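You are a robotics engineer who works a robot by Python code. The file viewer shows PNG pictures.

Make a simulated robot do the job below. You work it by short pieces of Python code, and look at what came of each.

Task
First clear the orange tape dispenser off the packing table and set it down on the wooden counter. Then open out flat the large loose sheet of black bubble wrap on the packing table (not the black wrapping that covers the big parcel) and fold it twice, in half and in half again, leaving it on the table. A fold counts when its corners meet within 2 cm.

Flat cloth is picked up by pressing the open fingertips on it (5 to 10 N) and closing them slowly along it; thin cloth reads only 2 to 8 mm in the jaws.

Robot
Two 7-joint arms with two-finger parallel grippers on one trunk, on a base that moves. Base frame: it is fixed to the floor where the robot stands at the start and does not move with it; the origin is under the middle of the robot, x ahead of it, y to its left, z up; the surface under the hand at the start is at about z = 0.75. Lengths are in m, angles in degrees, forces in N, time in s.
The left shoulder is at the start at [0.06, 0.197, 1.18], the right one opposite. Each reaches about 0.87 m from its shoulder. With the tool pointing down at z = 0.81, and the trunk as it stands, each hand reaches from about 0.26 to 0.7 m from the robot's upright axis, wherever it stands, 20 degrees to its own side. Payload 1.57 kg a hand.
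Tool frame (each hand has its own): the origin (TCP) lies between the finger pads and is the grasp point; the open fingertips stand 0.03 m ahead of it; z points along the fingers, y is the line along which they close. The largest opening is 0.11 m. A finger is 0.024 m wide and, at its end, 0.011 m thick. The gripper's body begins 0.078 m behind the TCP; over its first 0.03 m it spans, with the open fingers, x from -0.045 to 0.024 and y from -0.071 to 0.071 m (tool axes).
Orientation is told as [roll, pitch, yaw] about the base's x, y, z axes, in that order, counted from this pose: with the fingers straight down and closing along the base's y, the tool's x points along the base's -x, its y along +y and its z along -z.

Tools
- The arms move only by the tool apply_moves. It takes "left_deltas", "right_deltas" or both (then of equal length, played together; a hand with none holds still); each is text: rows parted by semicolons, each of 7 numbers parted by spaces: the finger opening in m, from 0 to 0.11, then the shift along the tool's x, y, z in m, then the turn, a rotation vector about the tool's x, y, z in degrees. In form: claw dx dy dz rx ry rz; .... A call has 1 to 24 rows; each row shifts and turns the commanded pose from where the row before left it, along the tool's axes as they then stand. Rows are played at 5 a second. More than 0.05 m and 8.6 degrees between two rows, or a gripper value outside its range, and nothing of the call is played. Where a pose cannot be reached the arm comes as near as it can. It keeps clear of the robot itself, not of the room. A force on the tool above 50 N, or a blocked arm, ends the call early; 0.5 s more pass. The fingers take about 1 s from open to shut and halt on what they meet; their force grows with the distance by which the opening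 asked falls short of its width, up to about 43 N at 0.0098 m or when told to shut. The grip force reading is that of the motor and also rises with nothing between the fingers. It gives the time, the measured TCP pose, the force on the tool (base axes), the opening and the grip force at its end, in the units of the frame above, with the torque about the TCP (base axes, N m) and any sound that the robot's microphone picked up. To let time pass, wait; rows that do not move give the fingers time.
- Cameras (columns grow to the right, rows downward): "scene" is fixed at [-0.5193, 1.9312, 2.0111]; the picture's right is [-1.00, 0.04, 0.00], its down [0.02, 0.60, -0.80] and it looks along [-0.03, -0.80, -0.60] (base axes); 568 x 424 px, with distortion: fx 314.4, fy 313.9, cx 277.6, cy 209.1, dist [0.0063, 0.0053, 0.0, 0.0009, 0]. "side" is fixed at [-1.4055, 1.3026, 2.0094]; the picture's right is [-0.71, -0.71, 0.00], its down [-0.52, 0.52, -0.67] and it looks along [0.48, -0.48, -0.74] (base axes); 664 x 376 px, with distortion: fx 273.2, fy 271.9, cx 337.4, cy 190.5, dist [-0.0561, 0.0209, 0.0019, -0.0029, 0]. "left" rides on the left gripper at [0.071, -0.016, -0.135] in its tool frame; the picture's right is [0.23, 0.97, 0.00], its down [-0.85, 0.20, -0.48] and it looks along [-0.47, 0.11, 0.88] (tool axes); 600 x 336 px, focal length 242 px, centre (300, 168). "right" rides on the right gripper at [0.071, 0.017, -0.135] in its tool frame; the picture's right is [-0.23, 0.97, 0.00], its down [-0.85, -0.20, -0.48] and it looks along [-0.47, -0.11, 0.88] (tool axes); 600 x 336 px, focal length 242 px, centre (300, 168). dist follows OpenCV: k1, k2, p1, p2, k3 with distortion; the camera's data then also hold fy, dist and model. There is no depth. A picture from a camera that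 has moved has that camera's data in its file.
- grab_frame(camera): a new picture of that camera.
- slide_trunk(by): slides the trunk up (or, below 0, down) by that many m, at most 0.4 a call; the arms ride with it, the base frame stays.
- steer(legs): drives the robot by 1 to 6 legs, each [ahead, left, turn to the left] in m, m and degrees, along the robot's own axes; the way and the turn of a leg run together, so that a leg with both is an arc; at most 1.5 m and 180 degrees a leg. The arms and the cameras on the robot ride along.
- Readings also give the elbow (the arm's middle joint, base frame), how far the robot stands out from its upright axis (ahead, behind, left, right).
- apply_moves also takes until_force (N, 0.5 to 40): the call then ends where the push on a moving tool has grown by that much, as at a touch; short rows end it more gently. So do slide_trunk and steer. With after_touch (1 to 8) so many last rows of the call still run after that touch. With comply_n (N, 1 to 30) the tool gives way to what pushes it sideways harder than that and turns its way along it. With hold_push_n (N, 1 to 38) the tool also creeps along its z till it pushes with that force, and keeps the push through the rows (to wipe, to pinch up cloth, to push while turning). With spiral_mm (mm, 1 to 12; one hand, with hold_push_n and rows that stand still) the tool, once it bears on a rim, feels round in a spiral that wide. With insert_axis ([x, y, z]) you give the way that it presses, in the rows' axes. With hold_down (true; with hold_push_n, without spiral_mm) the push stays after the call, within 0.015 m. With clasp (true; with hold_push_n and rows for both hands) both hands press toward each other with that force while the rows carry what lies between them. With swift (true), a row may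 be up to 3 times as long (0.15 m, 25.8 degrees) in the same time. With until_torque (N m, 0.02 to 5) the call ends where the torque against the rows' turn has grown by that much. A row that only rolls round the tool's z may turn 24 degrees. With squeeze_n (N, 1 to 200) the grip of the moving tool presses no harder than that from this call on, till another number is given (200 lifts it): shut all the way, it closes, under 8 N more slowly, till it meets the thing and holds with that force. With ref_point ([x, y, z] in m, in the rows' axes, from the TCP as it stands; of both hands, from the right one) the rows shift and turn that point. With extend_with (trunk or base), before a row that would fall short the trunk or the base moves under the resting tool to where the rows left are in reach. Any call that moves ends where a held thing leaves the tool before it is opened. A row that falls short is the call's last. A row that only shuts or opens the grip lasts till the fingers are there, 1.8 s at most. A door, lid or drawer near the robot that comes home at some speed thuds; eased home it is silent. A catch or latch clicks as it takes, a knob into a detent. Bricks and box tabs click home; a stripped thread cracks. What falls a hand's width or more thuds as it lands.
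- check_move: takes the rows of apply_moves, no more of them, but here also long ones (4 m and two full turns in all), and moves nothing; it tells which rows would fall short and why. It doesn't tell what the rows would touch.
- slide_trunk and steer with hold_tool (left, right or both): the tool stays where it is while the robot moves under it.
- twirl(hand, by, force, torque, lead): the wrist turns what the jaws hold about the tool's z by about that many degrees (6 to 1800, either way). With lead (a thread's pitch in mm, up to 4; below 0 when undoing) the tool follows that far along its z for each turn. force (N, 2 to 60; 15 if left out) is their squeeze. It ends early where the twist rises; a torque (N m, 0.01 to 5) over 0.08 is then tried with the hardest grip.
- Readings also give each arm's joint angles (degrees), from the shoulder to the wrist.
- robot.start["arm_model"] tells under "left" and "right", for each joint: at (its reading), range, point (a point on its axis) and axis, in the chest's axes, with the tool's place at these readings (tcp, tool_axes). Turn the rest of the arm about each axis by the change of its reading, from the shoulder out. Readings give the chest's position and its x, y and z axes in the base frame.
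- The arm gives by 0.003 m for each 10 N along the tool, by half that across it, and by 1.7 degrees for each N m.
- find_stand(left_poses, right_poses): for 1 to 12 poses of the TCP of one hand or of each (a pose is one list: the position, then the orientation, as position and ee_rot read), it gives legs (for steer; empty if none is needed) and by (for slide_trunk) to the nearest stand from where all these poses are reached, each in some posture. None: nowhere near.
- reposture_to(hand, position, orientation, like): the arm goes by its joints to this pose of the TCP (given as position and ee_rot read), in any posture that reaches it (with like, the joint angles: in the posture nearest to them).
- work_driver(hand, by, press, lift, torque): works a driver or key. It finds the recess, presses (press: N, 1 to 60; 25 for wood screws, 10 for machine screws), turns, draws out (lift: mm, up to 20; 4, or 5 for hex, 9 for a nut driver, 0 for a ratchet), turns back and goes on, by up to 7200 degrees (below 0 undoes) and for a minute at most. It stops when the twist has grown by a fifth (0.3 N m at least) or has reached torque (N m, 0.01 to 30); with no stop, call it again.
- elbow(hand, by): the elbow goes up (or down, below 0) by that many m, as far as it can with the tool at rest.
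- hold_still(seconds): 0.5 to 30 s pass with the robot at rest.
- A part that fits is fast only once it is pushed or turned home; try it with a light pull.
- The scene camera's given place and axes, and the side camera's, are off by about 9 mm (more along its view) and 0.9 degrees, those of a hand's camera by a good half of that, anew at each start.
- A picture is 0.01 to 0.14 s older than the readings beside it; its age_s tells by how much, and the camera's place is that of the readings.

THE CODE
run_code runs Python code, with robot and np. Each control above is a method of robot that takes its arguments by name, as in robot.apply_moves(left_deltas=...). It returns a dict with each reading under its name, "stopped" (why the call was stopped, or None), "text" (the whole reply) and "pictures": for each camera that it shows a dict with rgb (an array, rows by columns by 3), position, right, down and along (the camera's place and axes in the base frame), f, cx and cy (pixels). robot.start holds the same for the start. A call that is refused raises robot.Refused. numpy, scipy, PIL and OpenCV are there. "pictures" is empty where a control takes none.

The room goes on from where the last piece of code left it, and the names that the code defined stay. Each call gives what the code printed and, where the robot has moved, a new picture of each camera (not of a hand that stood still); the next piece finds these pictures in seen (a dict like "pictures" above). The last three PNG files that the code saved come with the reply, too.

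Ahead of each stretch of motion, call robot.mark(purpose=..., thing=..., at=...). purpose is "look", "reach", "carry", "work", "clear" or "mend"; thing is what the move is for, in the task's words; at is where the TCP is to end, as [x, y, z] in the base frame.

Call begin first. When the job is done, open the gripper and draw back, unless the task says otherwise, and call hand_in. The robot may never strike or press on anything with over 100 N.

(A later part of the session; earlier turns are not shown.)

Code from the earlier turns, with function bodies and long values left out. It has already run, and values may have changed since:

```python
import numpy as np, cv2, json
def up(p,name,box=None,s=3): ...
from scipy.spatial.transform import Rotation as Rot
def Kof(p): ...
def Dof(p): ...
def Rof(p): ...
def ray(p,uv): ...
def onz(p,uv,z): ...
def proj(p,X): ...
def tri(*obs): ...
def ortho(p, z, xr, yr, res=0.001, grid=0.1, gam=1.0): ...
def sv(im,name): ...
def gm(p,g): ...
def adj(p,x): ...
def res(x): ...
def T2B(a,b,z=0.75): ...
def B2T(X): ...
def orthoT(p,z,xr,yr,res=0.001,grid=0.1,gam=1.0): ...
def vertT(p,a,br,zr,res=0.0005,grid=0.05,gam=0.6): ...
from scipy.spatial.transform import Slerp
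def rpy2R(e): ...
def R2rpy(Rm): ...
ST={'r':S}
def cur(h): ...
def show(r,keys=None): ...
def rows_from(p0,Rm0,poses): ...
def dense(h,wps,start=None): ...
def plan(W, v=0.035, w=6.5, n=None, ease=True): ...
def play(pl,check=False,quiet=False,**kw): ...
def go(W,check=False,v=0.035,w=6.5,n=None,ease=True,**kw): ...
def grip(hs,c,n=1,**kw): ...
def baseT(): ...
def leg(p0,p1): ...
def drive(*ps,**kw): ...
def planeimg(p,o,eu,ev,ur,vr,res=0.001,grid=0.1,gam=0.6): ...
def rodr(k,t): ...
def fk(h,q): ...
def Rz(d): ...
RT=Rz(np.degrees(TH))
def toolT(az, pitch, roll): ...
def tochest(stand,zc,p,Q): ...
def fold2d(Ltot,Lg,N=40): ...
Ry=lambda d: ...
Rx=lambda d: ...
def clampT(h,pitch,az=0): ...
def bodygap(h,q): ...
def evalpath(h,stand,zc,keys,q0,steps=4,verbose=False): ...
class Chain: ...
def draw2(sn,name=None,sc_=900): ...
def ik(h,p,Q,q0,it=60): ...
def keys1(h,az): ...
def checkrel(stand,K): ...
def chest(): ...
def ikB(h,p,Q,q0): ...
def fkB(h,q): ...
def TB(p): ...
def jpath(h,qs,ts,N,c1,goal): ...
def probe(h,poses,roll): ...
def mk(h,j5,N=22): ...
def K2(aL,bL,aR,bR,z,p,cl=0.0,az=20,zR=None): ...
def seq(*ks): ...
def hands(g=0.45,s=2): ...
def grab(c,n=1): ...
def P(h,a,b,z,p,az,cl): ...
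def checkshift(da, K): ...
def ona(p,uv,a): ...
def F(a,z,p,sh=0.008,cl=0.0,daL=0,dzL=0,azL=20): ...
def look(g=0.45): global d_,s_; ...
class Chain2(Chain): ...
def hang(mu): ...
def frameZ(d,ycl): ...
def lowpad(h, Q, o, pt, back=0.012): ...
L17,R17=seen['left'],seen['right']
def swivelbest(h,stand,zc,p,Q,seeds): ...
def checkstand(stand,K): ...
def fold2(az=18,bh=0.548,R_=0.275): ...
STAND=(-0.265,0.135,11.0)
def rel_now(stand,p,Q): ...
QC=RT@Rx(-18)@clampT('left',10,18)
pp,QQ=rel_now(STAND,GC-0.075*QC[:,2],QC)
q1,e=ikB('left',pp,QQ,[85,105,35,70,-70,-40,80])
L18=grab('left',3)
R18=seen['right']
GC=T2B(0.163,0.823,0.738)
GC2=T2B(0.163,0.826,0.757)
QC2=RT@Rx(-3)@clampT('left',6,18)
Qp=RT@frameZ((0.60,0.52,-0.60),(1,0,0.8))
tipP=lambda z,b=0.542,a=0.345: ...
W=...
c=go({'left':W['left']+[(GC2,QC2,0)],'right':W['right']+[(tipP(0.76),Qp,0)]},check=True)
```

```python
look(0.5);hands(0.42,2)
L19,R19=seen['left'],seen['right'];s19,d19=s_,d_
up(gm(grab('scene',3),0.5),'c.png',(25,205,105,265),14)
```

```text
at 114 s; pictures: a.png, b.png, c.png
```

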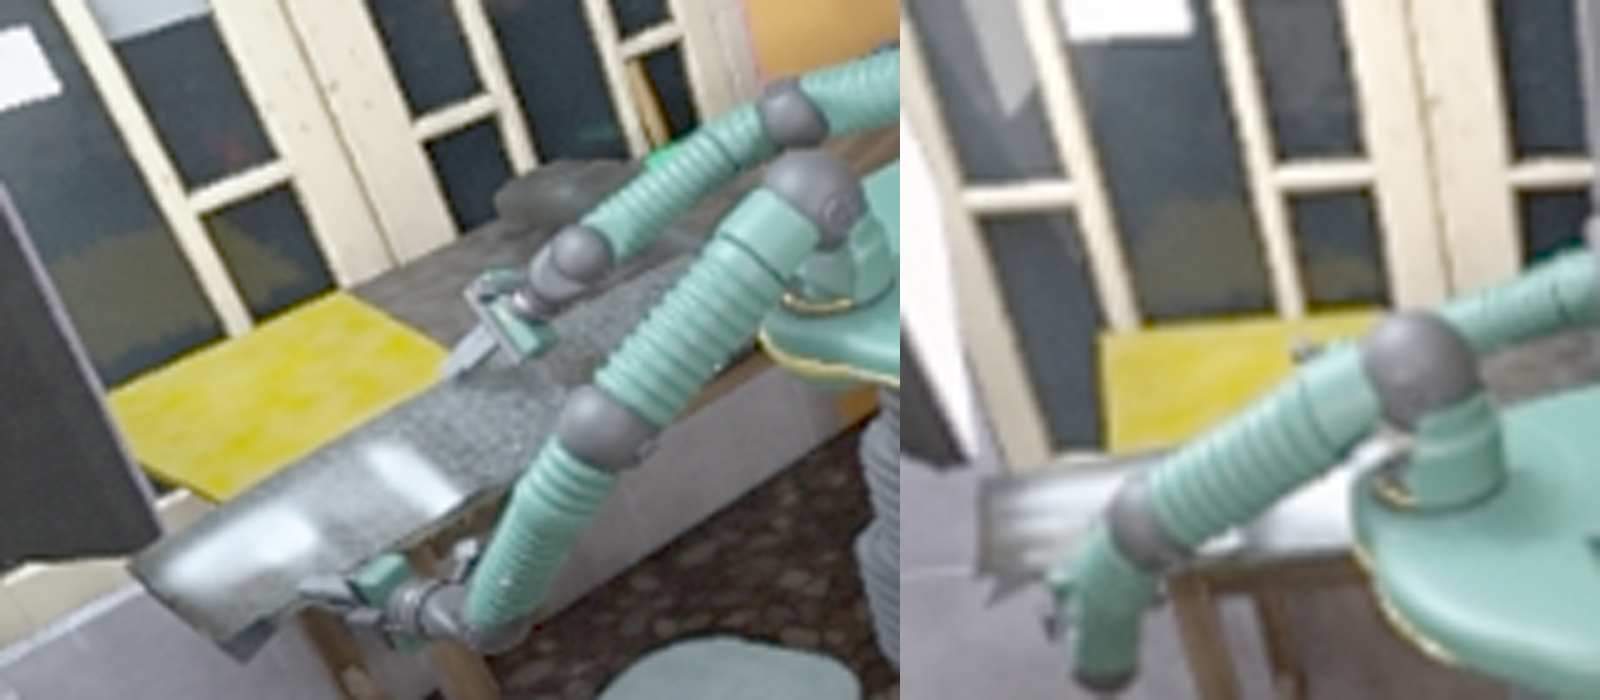

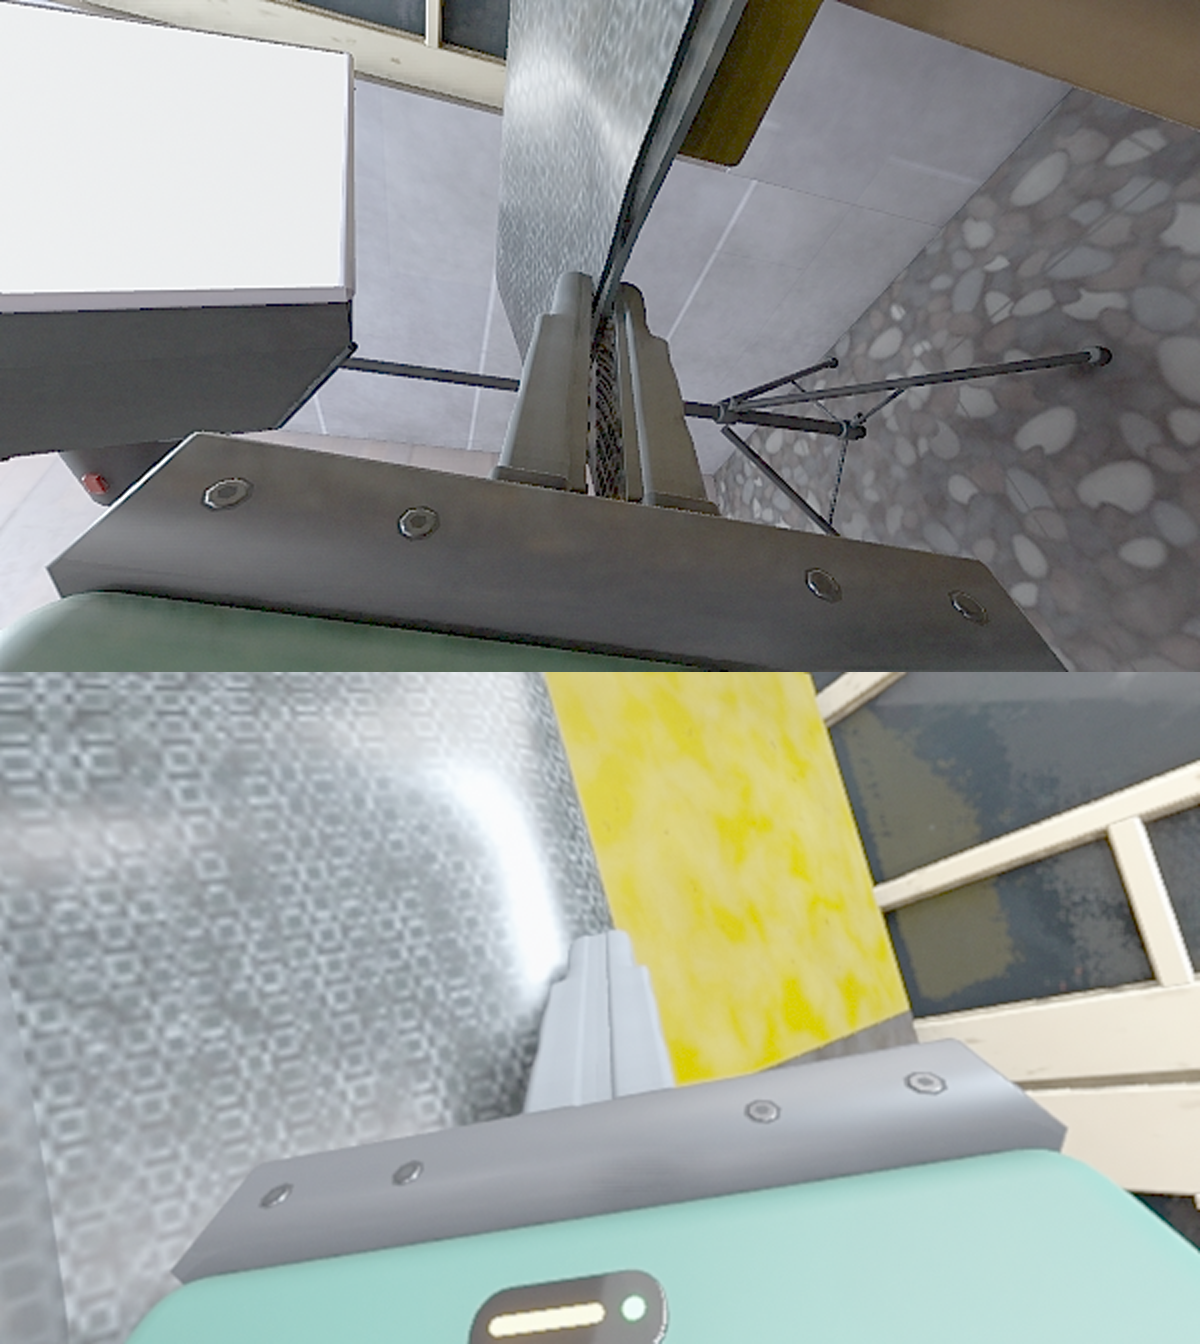

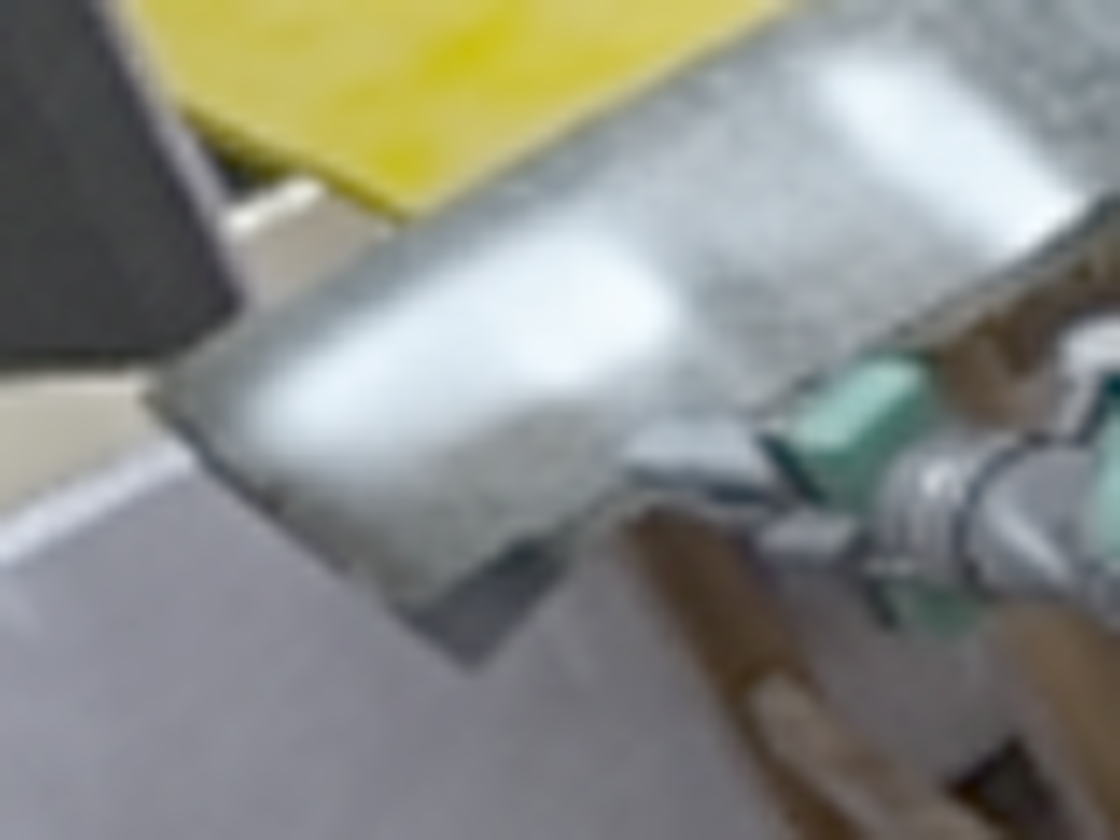

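```python
print('top edge',[np.round(B2T(onz(R19,u,0.76))[:2],3).tolist() for u in((1,148),(15,240),(31,330))])
print('roll silhouette at z .79',[np.round(B2T(onz(R19,u,0.795))[:2],3).tolist() for u in((272,0),(305,125))],np.round(B2T(R19['position']),3))
print('R18 top',[np.round(B2T(onz(R18,u,0.76))[:2],3).tolist() for u in((143,0),(170,90),(198,172))],'low',[np.round(B2T(onz(R18,u,0.753))[:2],3).tolist() for u in((130,0),(160,90),(193,170))])
up(gm(L19,0.35),'a.png',(270,0,420,180),6)
for z in(0.756,0.762): print(z,'L19 top',[np.round(B2T(onz(L19,u,z))[:2],3).tolist() for u in((349,0),(322,70),(310,115),(298,160))],'low',[np.round(B2T(onz(L19,u,z-0.003))[:2],3).tolist() for u in((371,0),(338,70),(318,115),(303,155))])
```

```text
top edge [[0.185, 0.579], [0.185, 0.525], [0.185, 0.475]]
roll silhouette at z .79 [[0.385, 0.701], [0.386, 0.571]] [0.234 0.517 0.97 ]
R18 top [[0.183, 0.324], [0.181, 0.268], [0.18, 0.191]] low [[0.177, 0.324], [0.175, 0.268], [0.177, 0.191]]
0.756 L19 top [[0.188, 0.74], [0.193, 0.777], [0.184, 0.802], [0.174, 0.833]] low [[0.167, 0.734], [0.174, 0.766], [0.178, 0.797], [0.177, 0.83]]
0.762 L19 top [[0.165, 0.736], [0.169, 0.766], [0.161, 0.787], [0.152, 0.812]] low [[0.149, 0.732], [0.154, 0.758], [0.158, 0.784], [0.157, 0.812]]
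at 114 s; pictures: a.png
```

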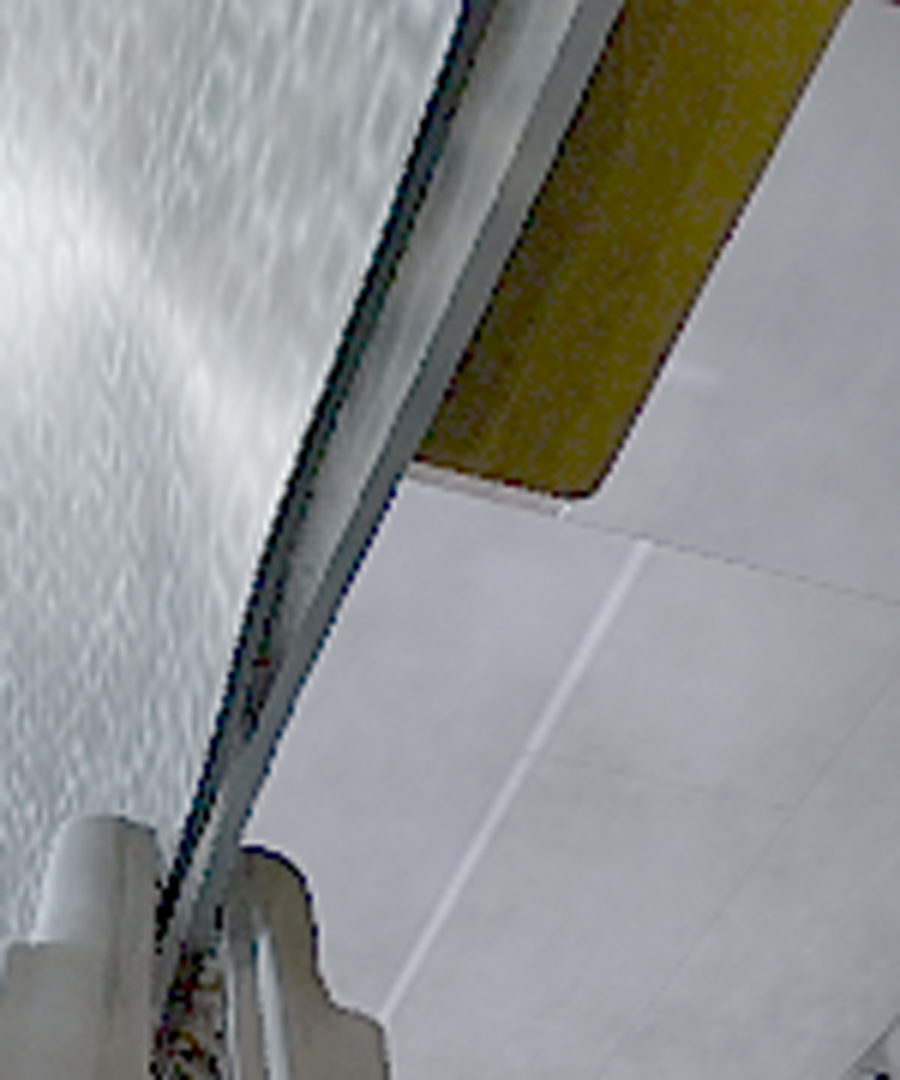

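```python
robot.mark(purpose='work',thing='large loose sheet of black bubble wrap',at=tipP(0.772,0.548,0.352).tolist())
r=go({'right':[(tipP(0.772,0.548,0.352),Qp,0)]},v=0.01,until_force=4)
```

```text
t 117.1 stopped: None base [-0.1294, 0.2728, -25.4] chest z 1.1809
  left T [0.1623 0.8266 0.7572] rpy [-83.5, 1.0, 71.5] F [0.1, 0.1, 0.0] open 0.0057 gf 26.2 q [75.8, 113.0, 37.5, 50.7, -94.0, -49.5, 102.4]
  right T [0.3337 0.5328 0.7901] rpy [48.6, 24.1, -105.5] F [0.2, -0.5, 0.3] open 0.0 gf 9.6 q [-24.3, 110.0, 75.0, 30.4, 36.5, -26.3, 11.0]
   right joints allow a turn about the tool's z of: [50.0, -70.0]
at 117 s; pictures: scene, right, side
```

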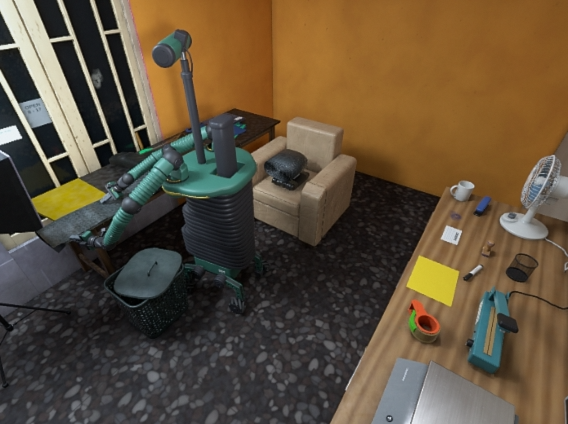

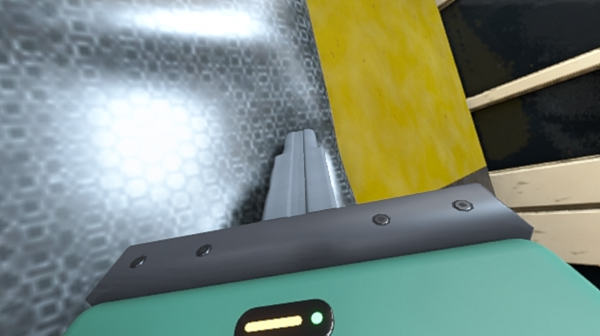

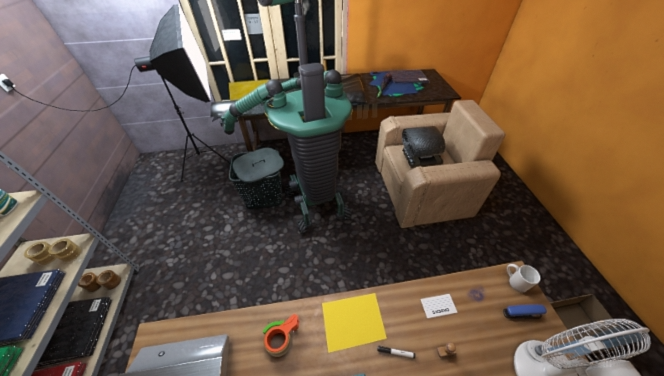

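```python
look(0.5)
def arcL(th,f=1.0,pit=0,bh=0.548,R_=0.279,a=0.163,roll=None,z0=0.757,cl=0.0):
    t=np.radians(th); ro=min(180,th*1.1) if roll is None else roll
    return (T2B(a,bh+f*R_*np.cos(t),z0+f*R_*np.sin(t)),RT@Ry(pit)@Rx(ro)@clampT('left',4,18),cl)
W={'left':[arcL(15,0.99),arcL(35,0.98),arcL(55,0.965),arcL(70,0.955)]}
go(W,check=True,v=0.025,w=6);
```

```text
16 every row is in reach
at 117 s; pictures: scene, side, a.png
```

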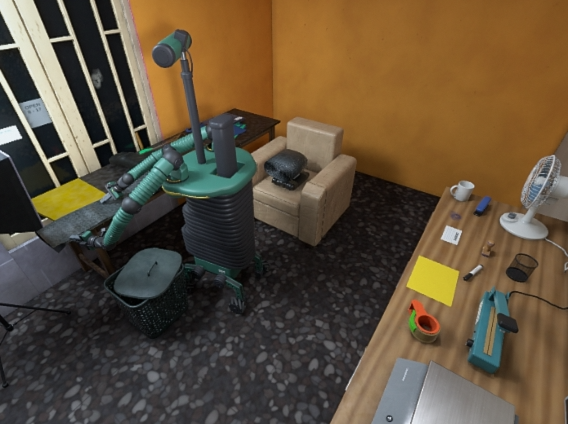

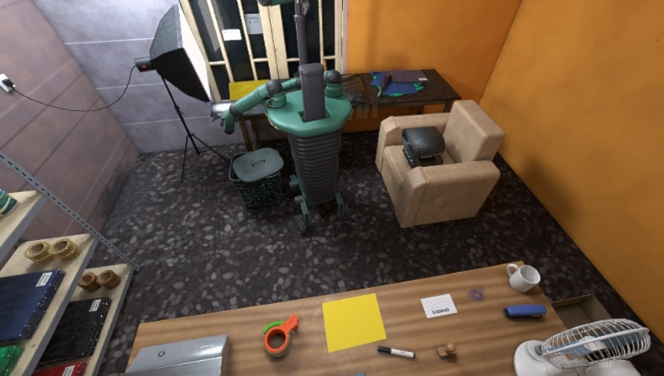

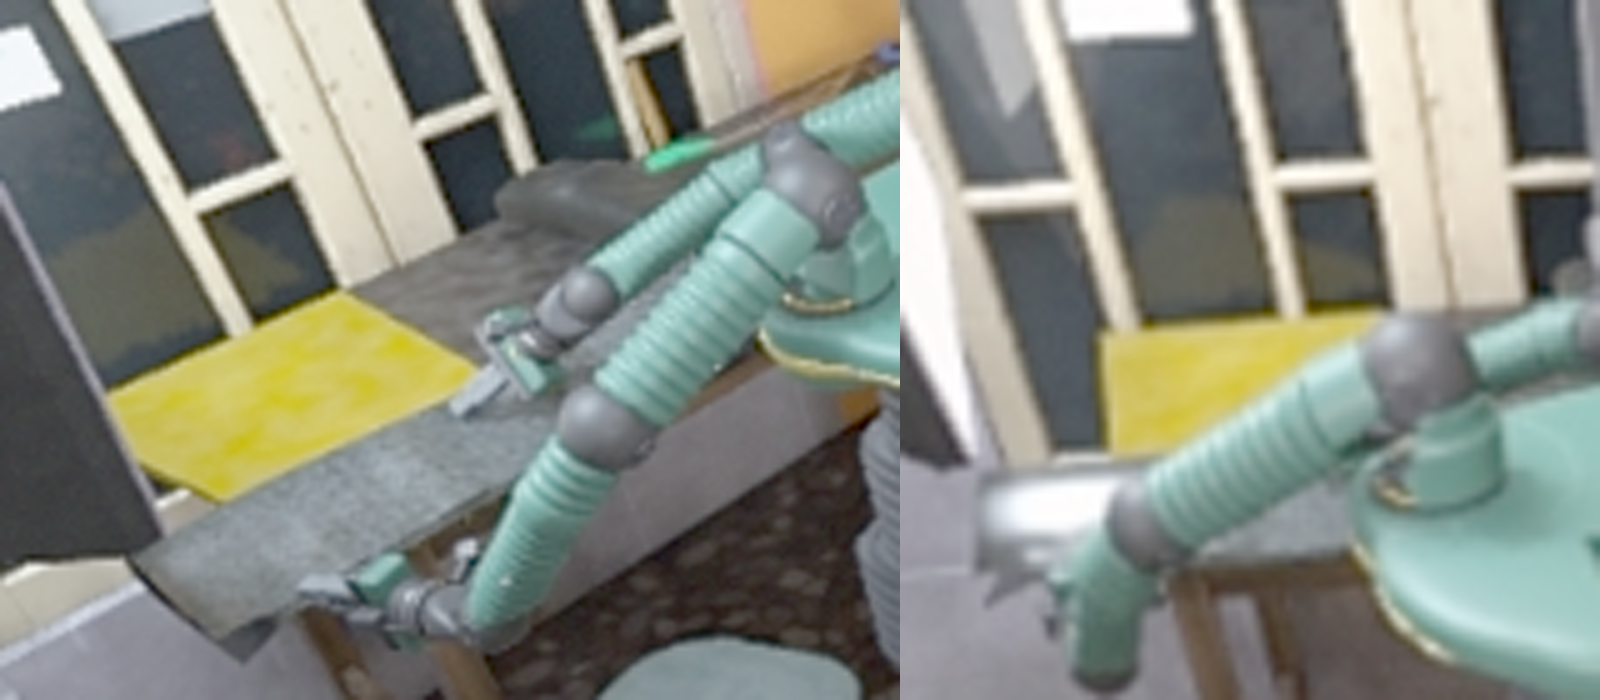

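```python
robot.mark(purpose='work',thing='large loose sheet of black bubble wrap',at=T2B(0.185,0.272,0.785).tolist())
r=go(W,v=0.025,w=6)
```

```text
t 120.8 stopped: None base [-0.1294, 0.2728, -25.4] chest z 1.1779
  left T [0.1622 0.6391 1.008 ] rpy [-141.9, -68.7, 111.9] F [1.3, 0.4, -0.9] open 0.0057 gf 25.8 q [96.5, 94.8, 48.0, 115.3, -86.0, -56.8, -12.1]
  right T [0.3342 0.5315 0.7906] rpy [48.6, 24.1, -105.6] F [-0.3, 0.8, 1.0] open 0.0 gf 9.8 q [-23.7, 110.3, 77.5, 31.3, 35.2, -27.2, 9.7]
   left joints allow a turn about the tool's z of: [160.0, -180.0]
at 121 s; pictures: scene, left, side
```

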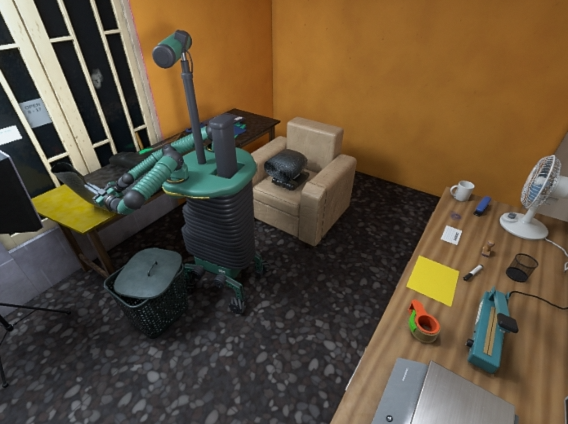

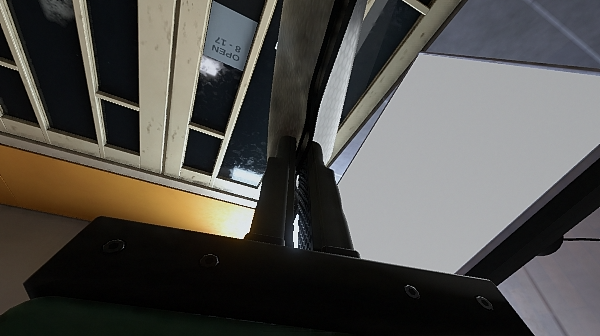

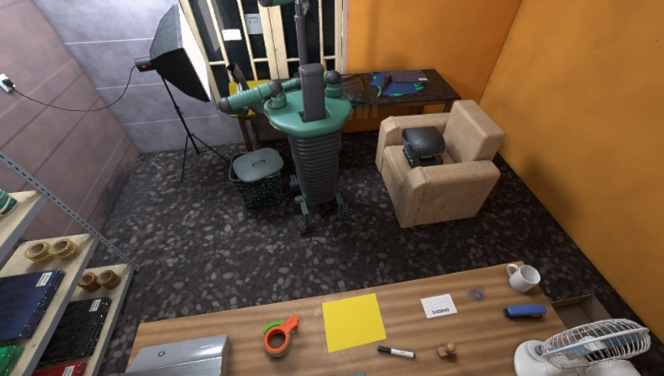

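```python
look(0.5);hands(0.42,1.6)
```

```text
at 121 s; pictures: a.png, b.png
```

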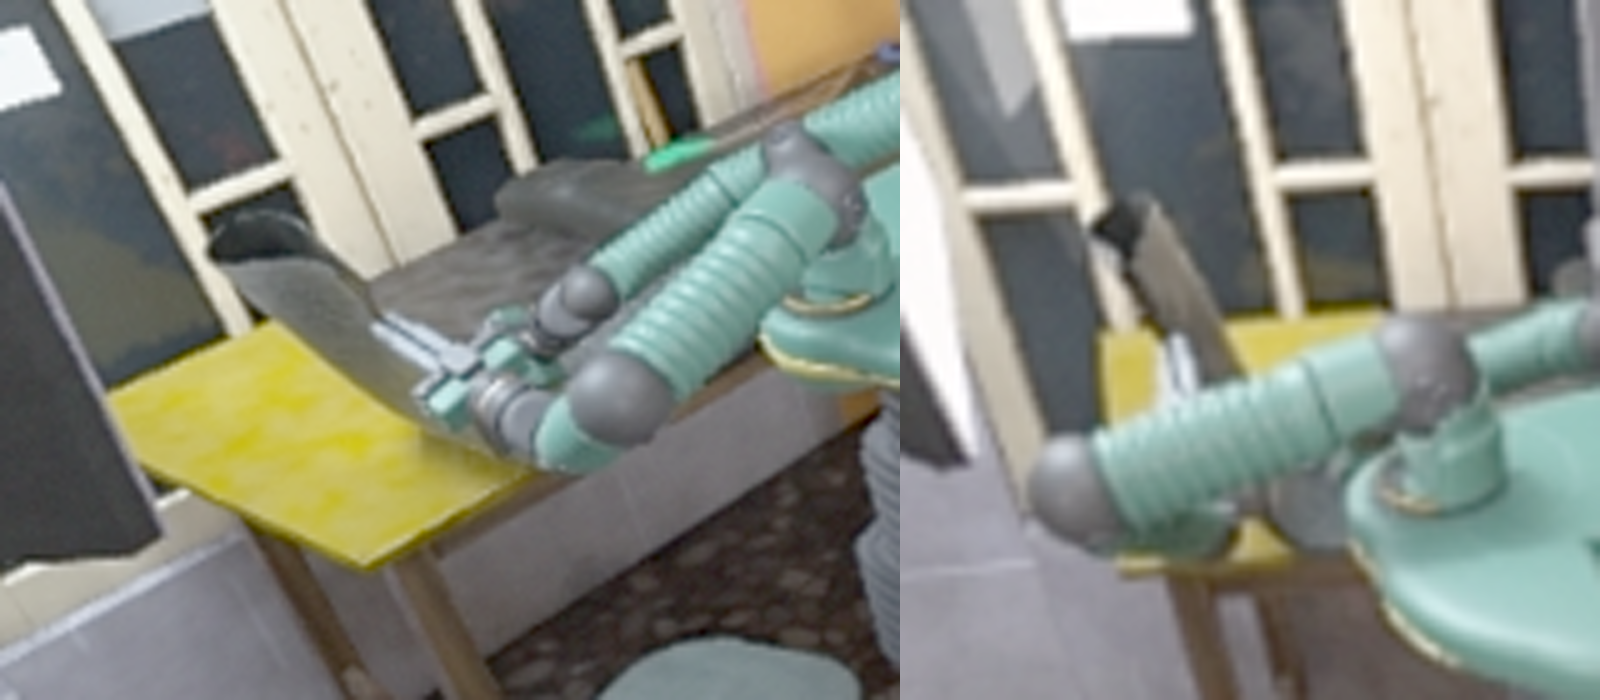

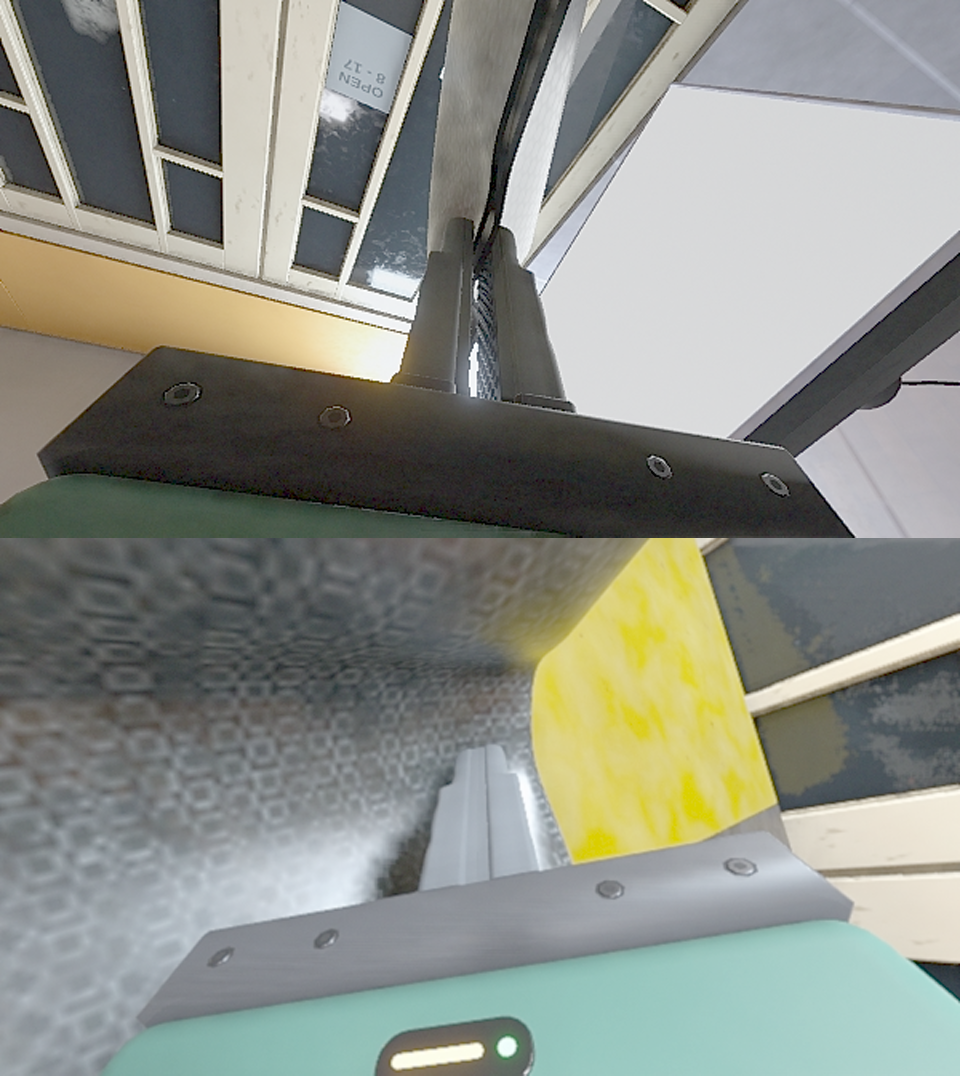

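```python
QW=RT@clampT('right',60,0); PW=T2B(0.16,0.125,0.885)
slw=Slerp([0,1],Rot.from_matrix([Qp,QW]))
W={'left':[arcL(72,0.95),arcL(82,0.93),arcL(96,0.91),arcL(112,0.90)],
   'right':[(tipP(0.772,0.548,0.352)+T2B(-0.01,-0.02,0.045),Qp,0),(T2B(0.29,0.41,0.885),slw(0.25).as_matrix(),0.02),(T2B(0.22,0.25,0.90),slw(0.7).as_matrix(),0.05),(PW,QW,0.07)]}
c=go(W,check=True,v=0.03,w=6)
if 'every' in c['text']: r=go(W,v=0.03,w=6)
```

```text
19 every row is in reach
t 126.3 stopped: None base [-0.1294, 0.2728, -25.4] chest z 1.1797
  left T [0.1631 0.4556 0.9894] rpy [118.3, -51.4, -156.4] F [-0.1, -0.6, 0.2] open 0.0057 gf 26.4 q [89.7, 103.0, 40.5, 126.2, -92.6, -56.8, -73.2]
  right T [0.1619 0.1243 0.8827] rpy [29.9, 0.1, -126.0] F [0.0, -0.2, 0.0] open 0.0701 gf 0.0 q [39.9, 84.3, 68.3, 140.4, 48.8, -84.7, 28.1]
   left joints allow a turn about the tool's z of: [100.0, -240.0] | right joints allow a turn about the tool's z of: [140.0, -260.0]
at 127 s; pictures: scene, right, left, side
```

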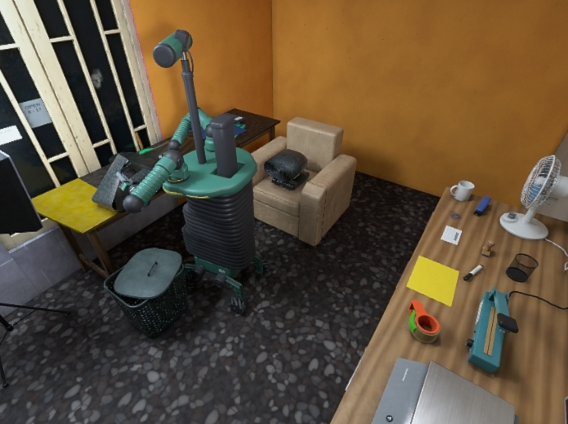

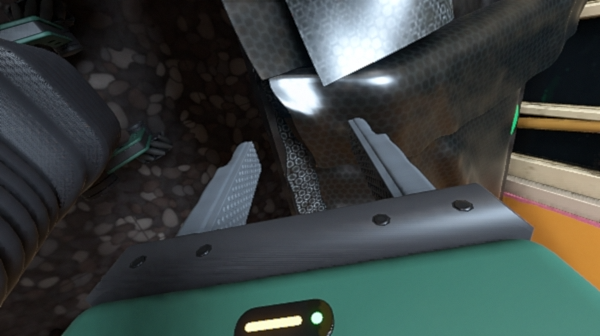

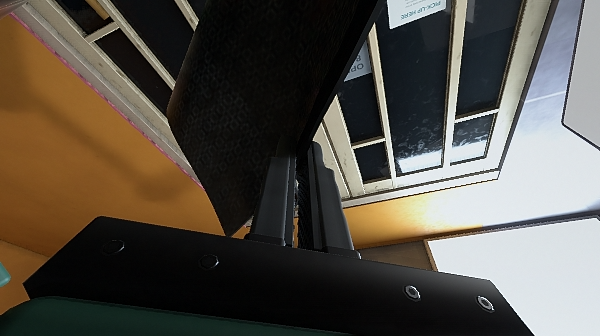

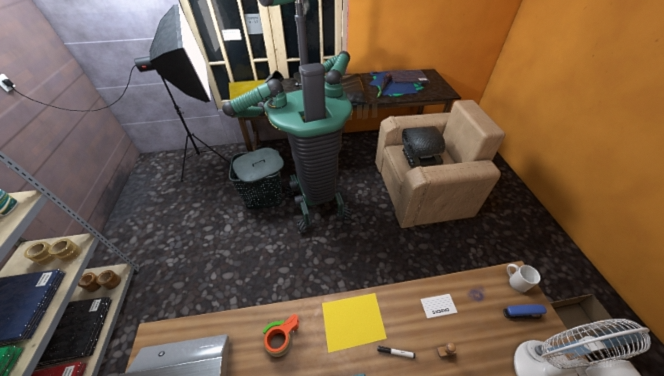

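```python
look(0.5);hands(0.42,1.6)
R20=grab('right',3);up(gm(R20,0.4),'c.png',(180,0,460,200),5)
```

```text
at 127 s; pictures: a.png, b.png, c.png
```

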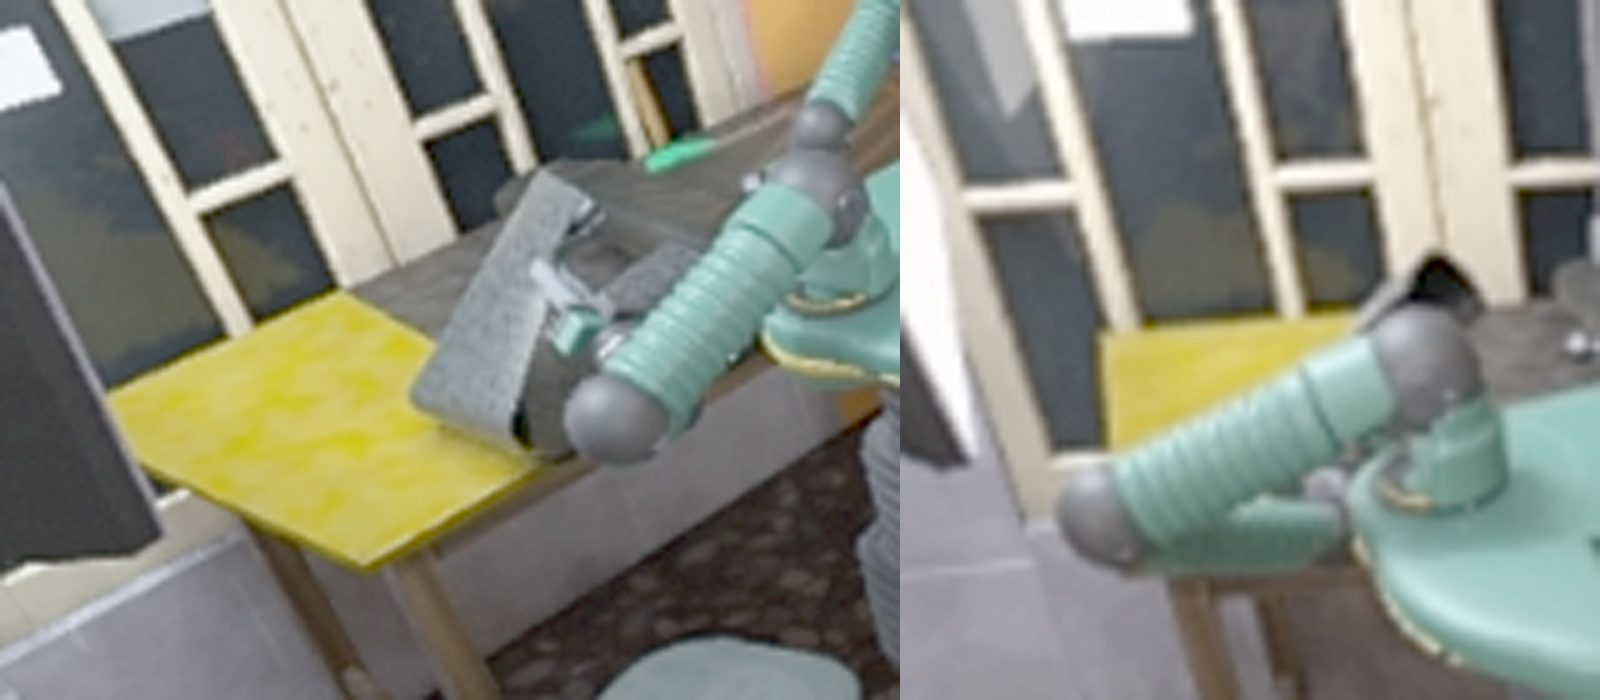

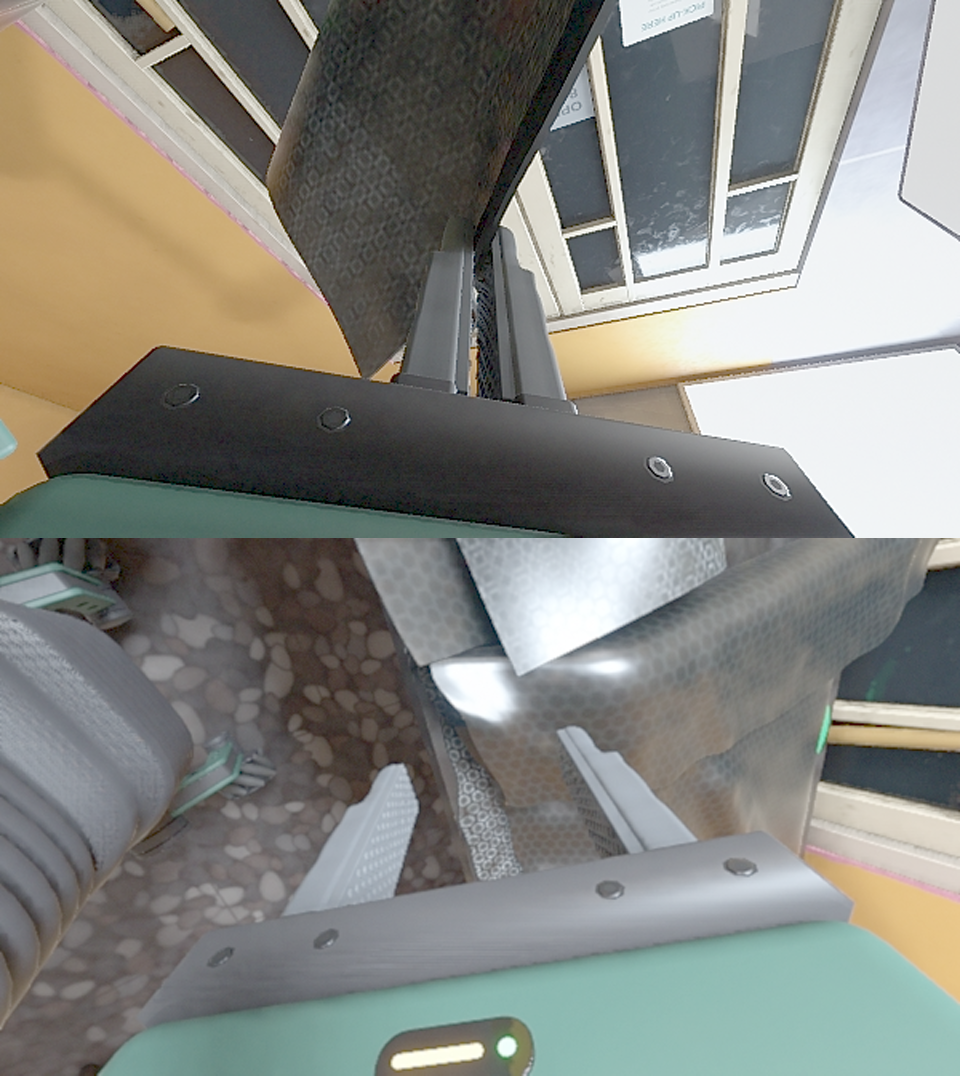

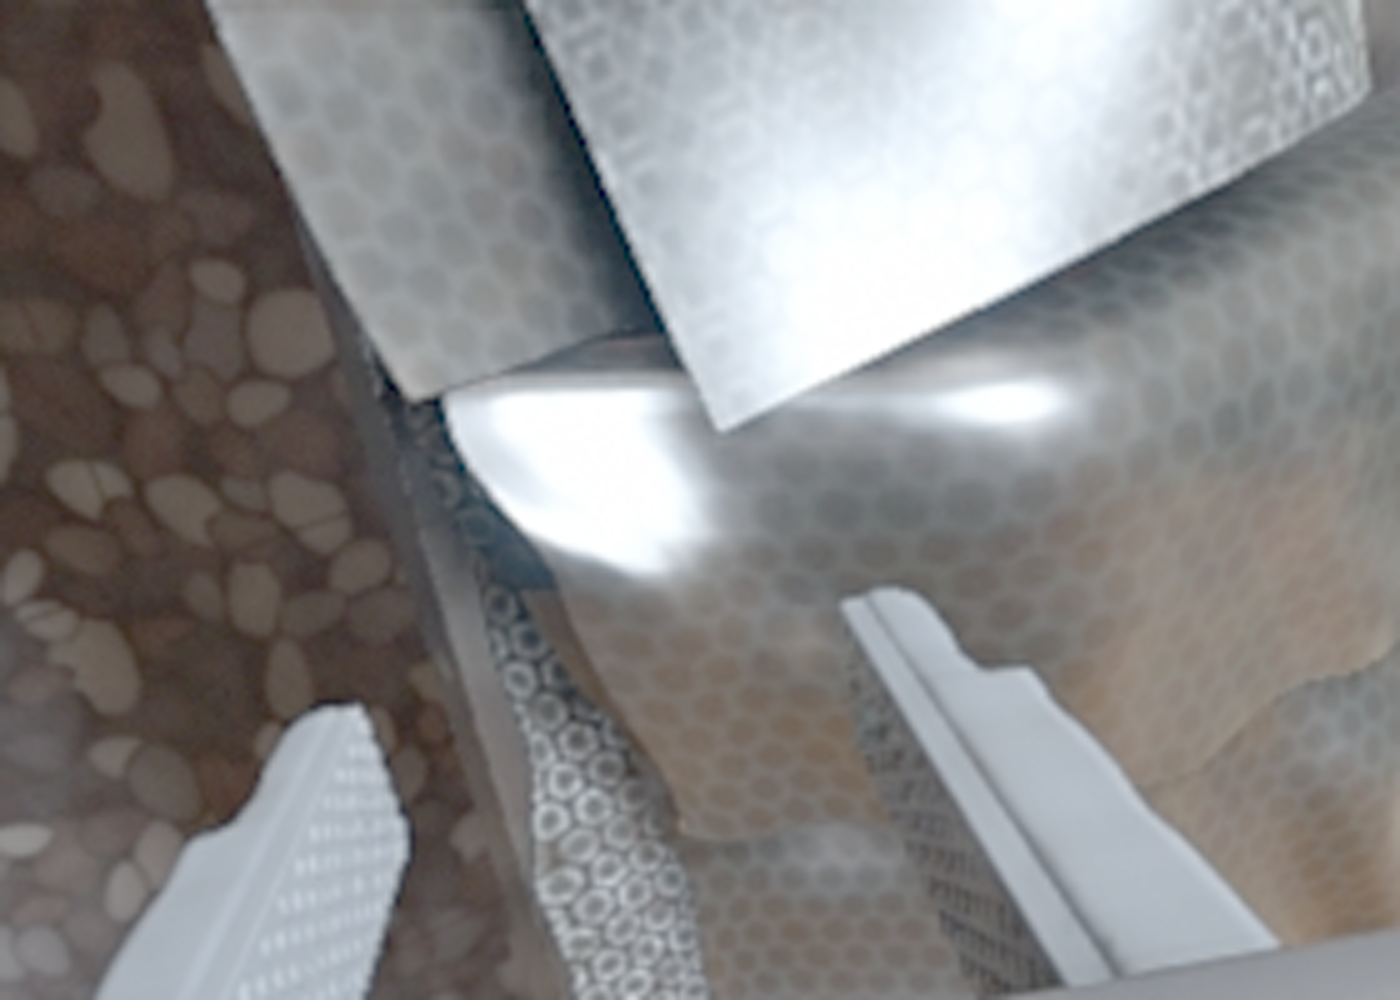

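```python
Rr=grab('right',4); Ll=grab('left',4); Ss=grab('scene',4); Dd=grab('side',4)
sv(np.vstack([cv2.resize(gm(p,0.45),None,fx=2,fy=2,interpolation=cv2.INTER_CUBIC) for p in (Ll,Rr)]),'b.png')
a=cv2.resize(gm(Ss,0.45)[100:260,10:190],None,fx=5,fy=5,interpolation=cv2.INTER_CUBIC)
b=cv2.resize(gm(Dd,0.45)[35:135,200:300],None,fx=8,fy=8,interpolation=cv2.INTER_CUBIC)
sv(np.hstack([a,b]),'a.png')
print(baseT(), B2T(cur('left')[0]), B2T(cur('right')[0]))
```

```text
[-0.26603793  0.14278662 11.        ] [0.16308159 0.45555786 0.9894    ] [0.16190515 0.12433637 0.8827    ]
at 127 s; pictures: b.png, a.png
```

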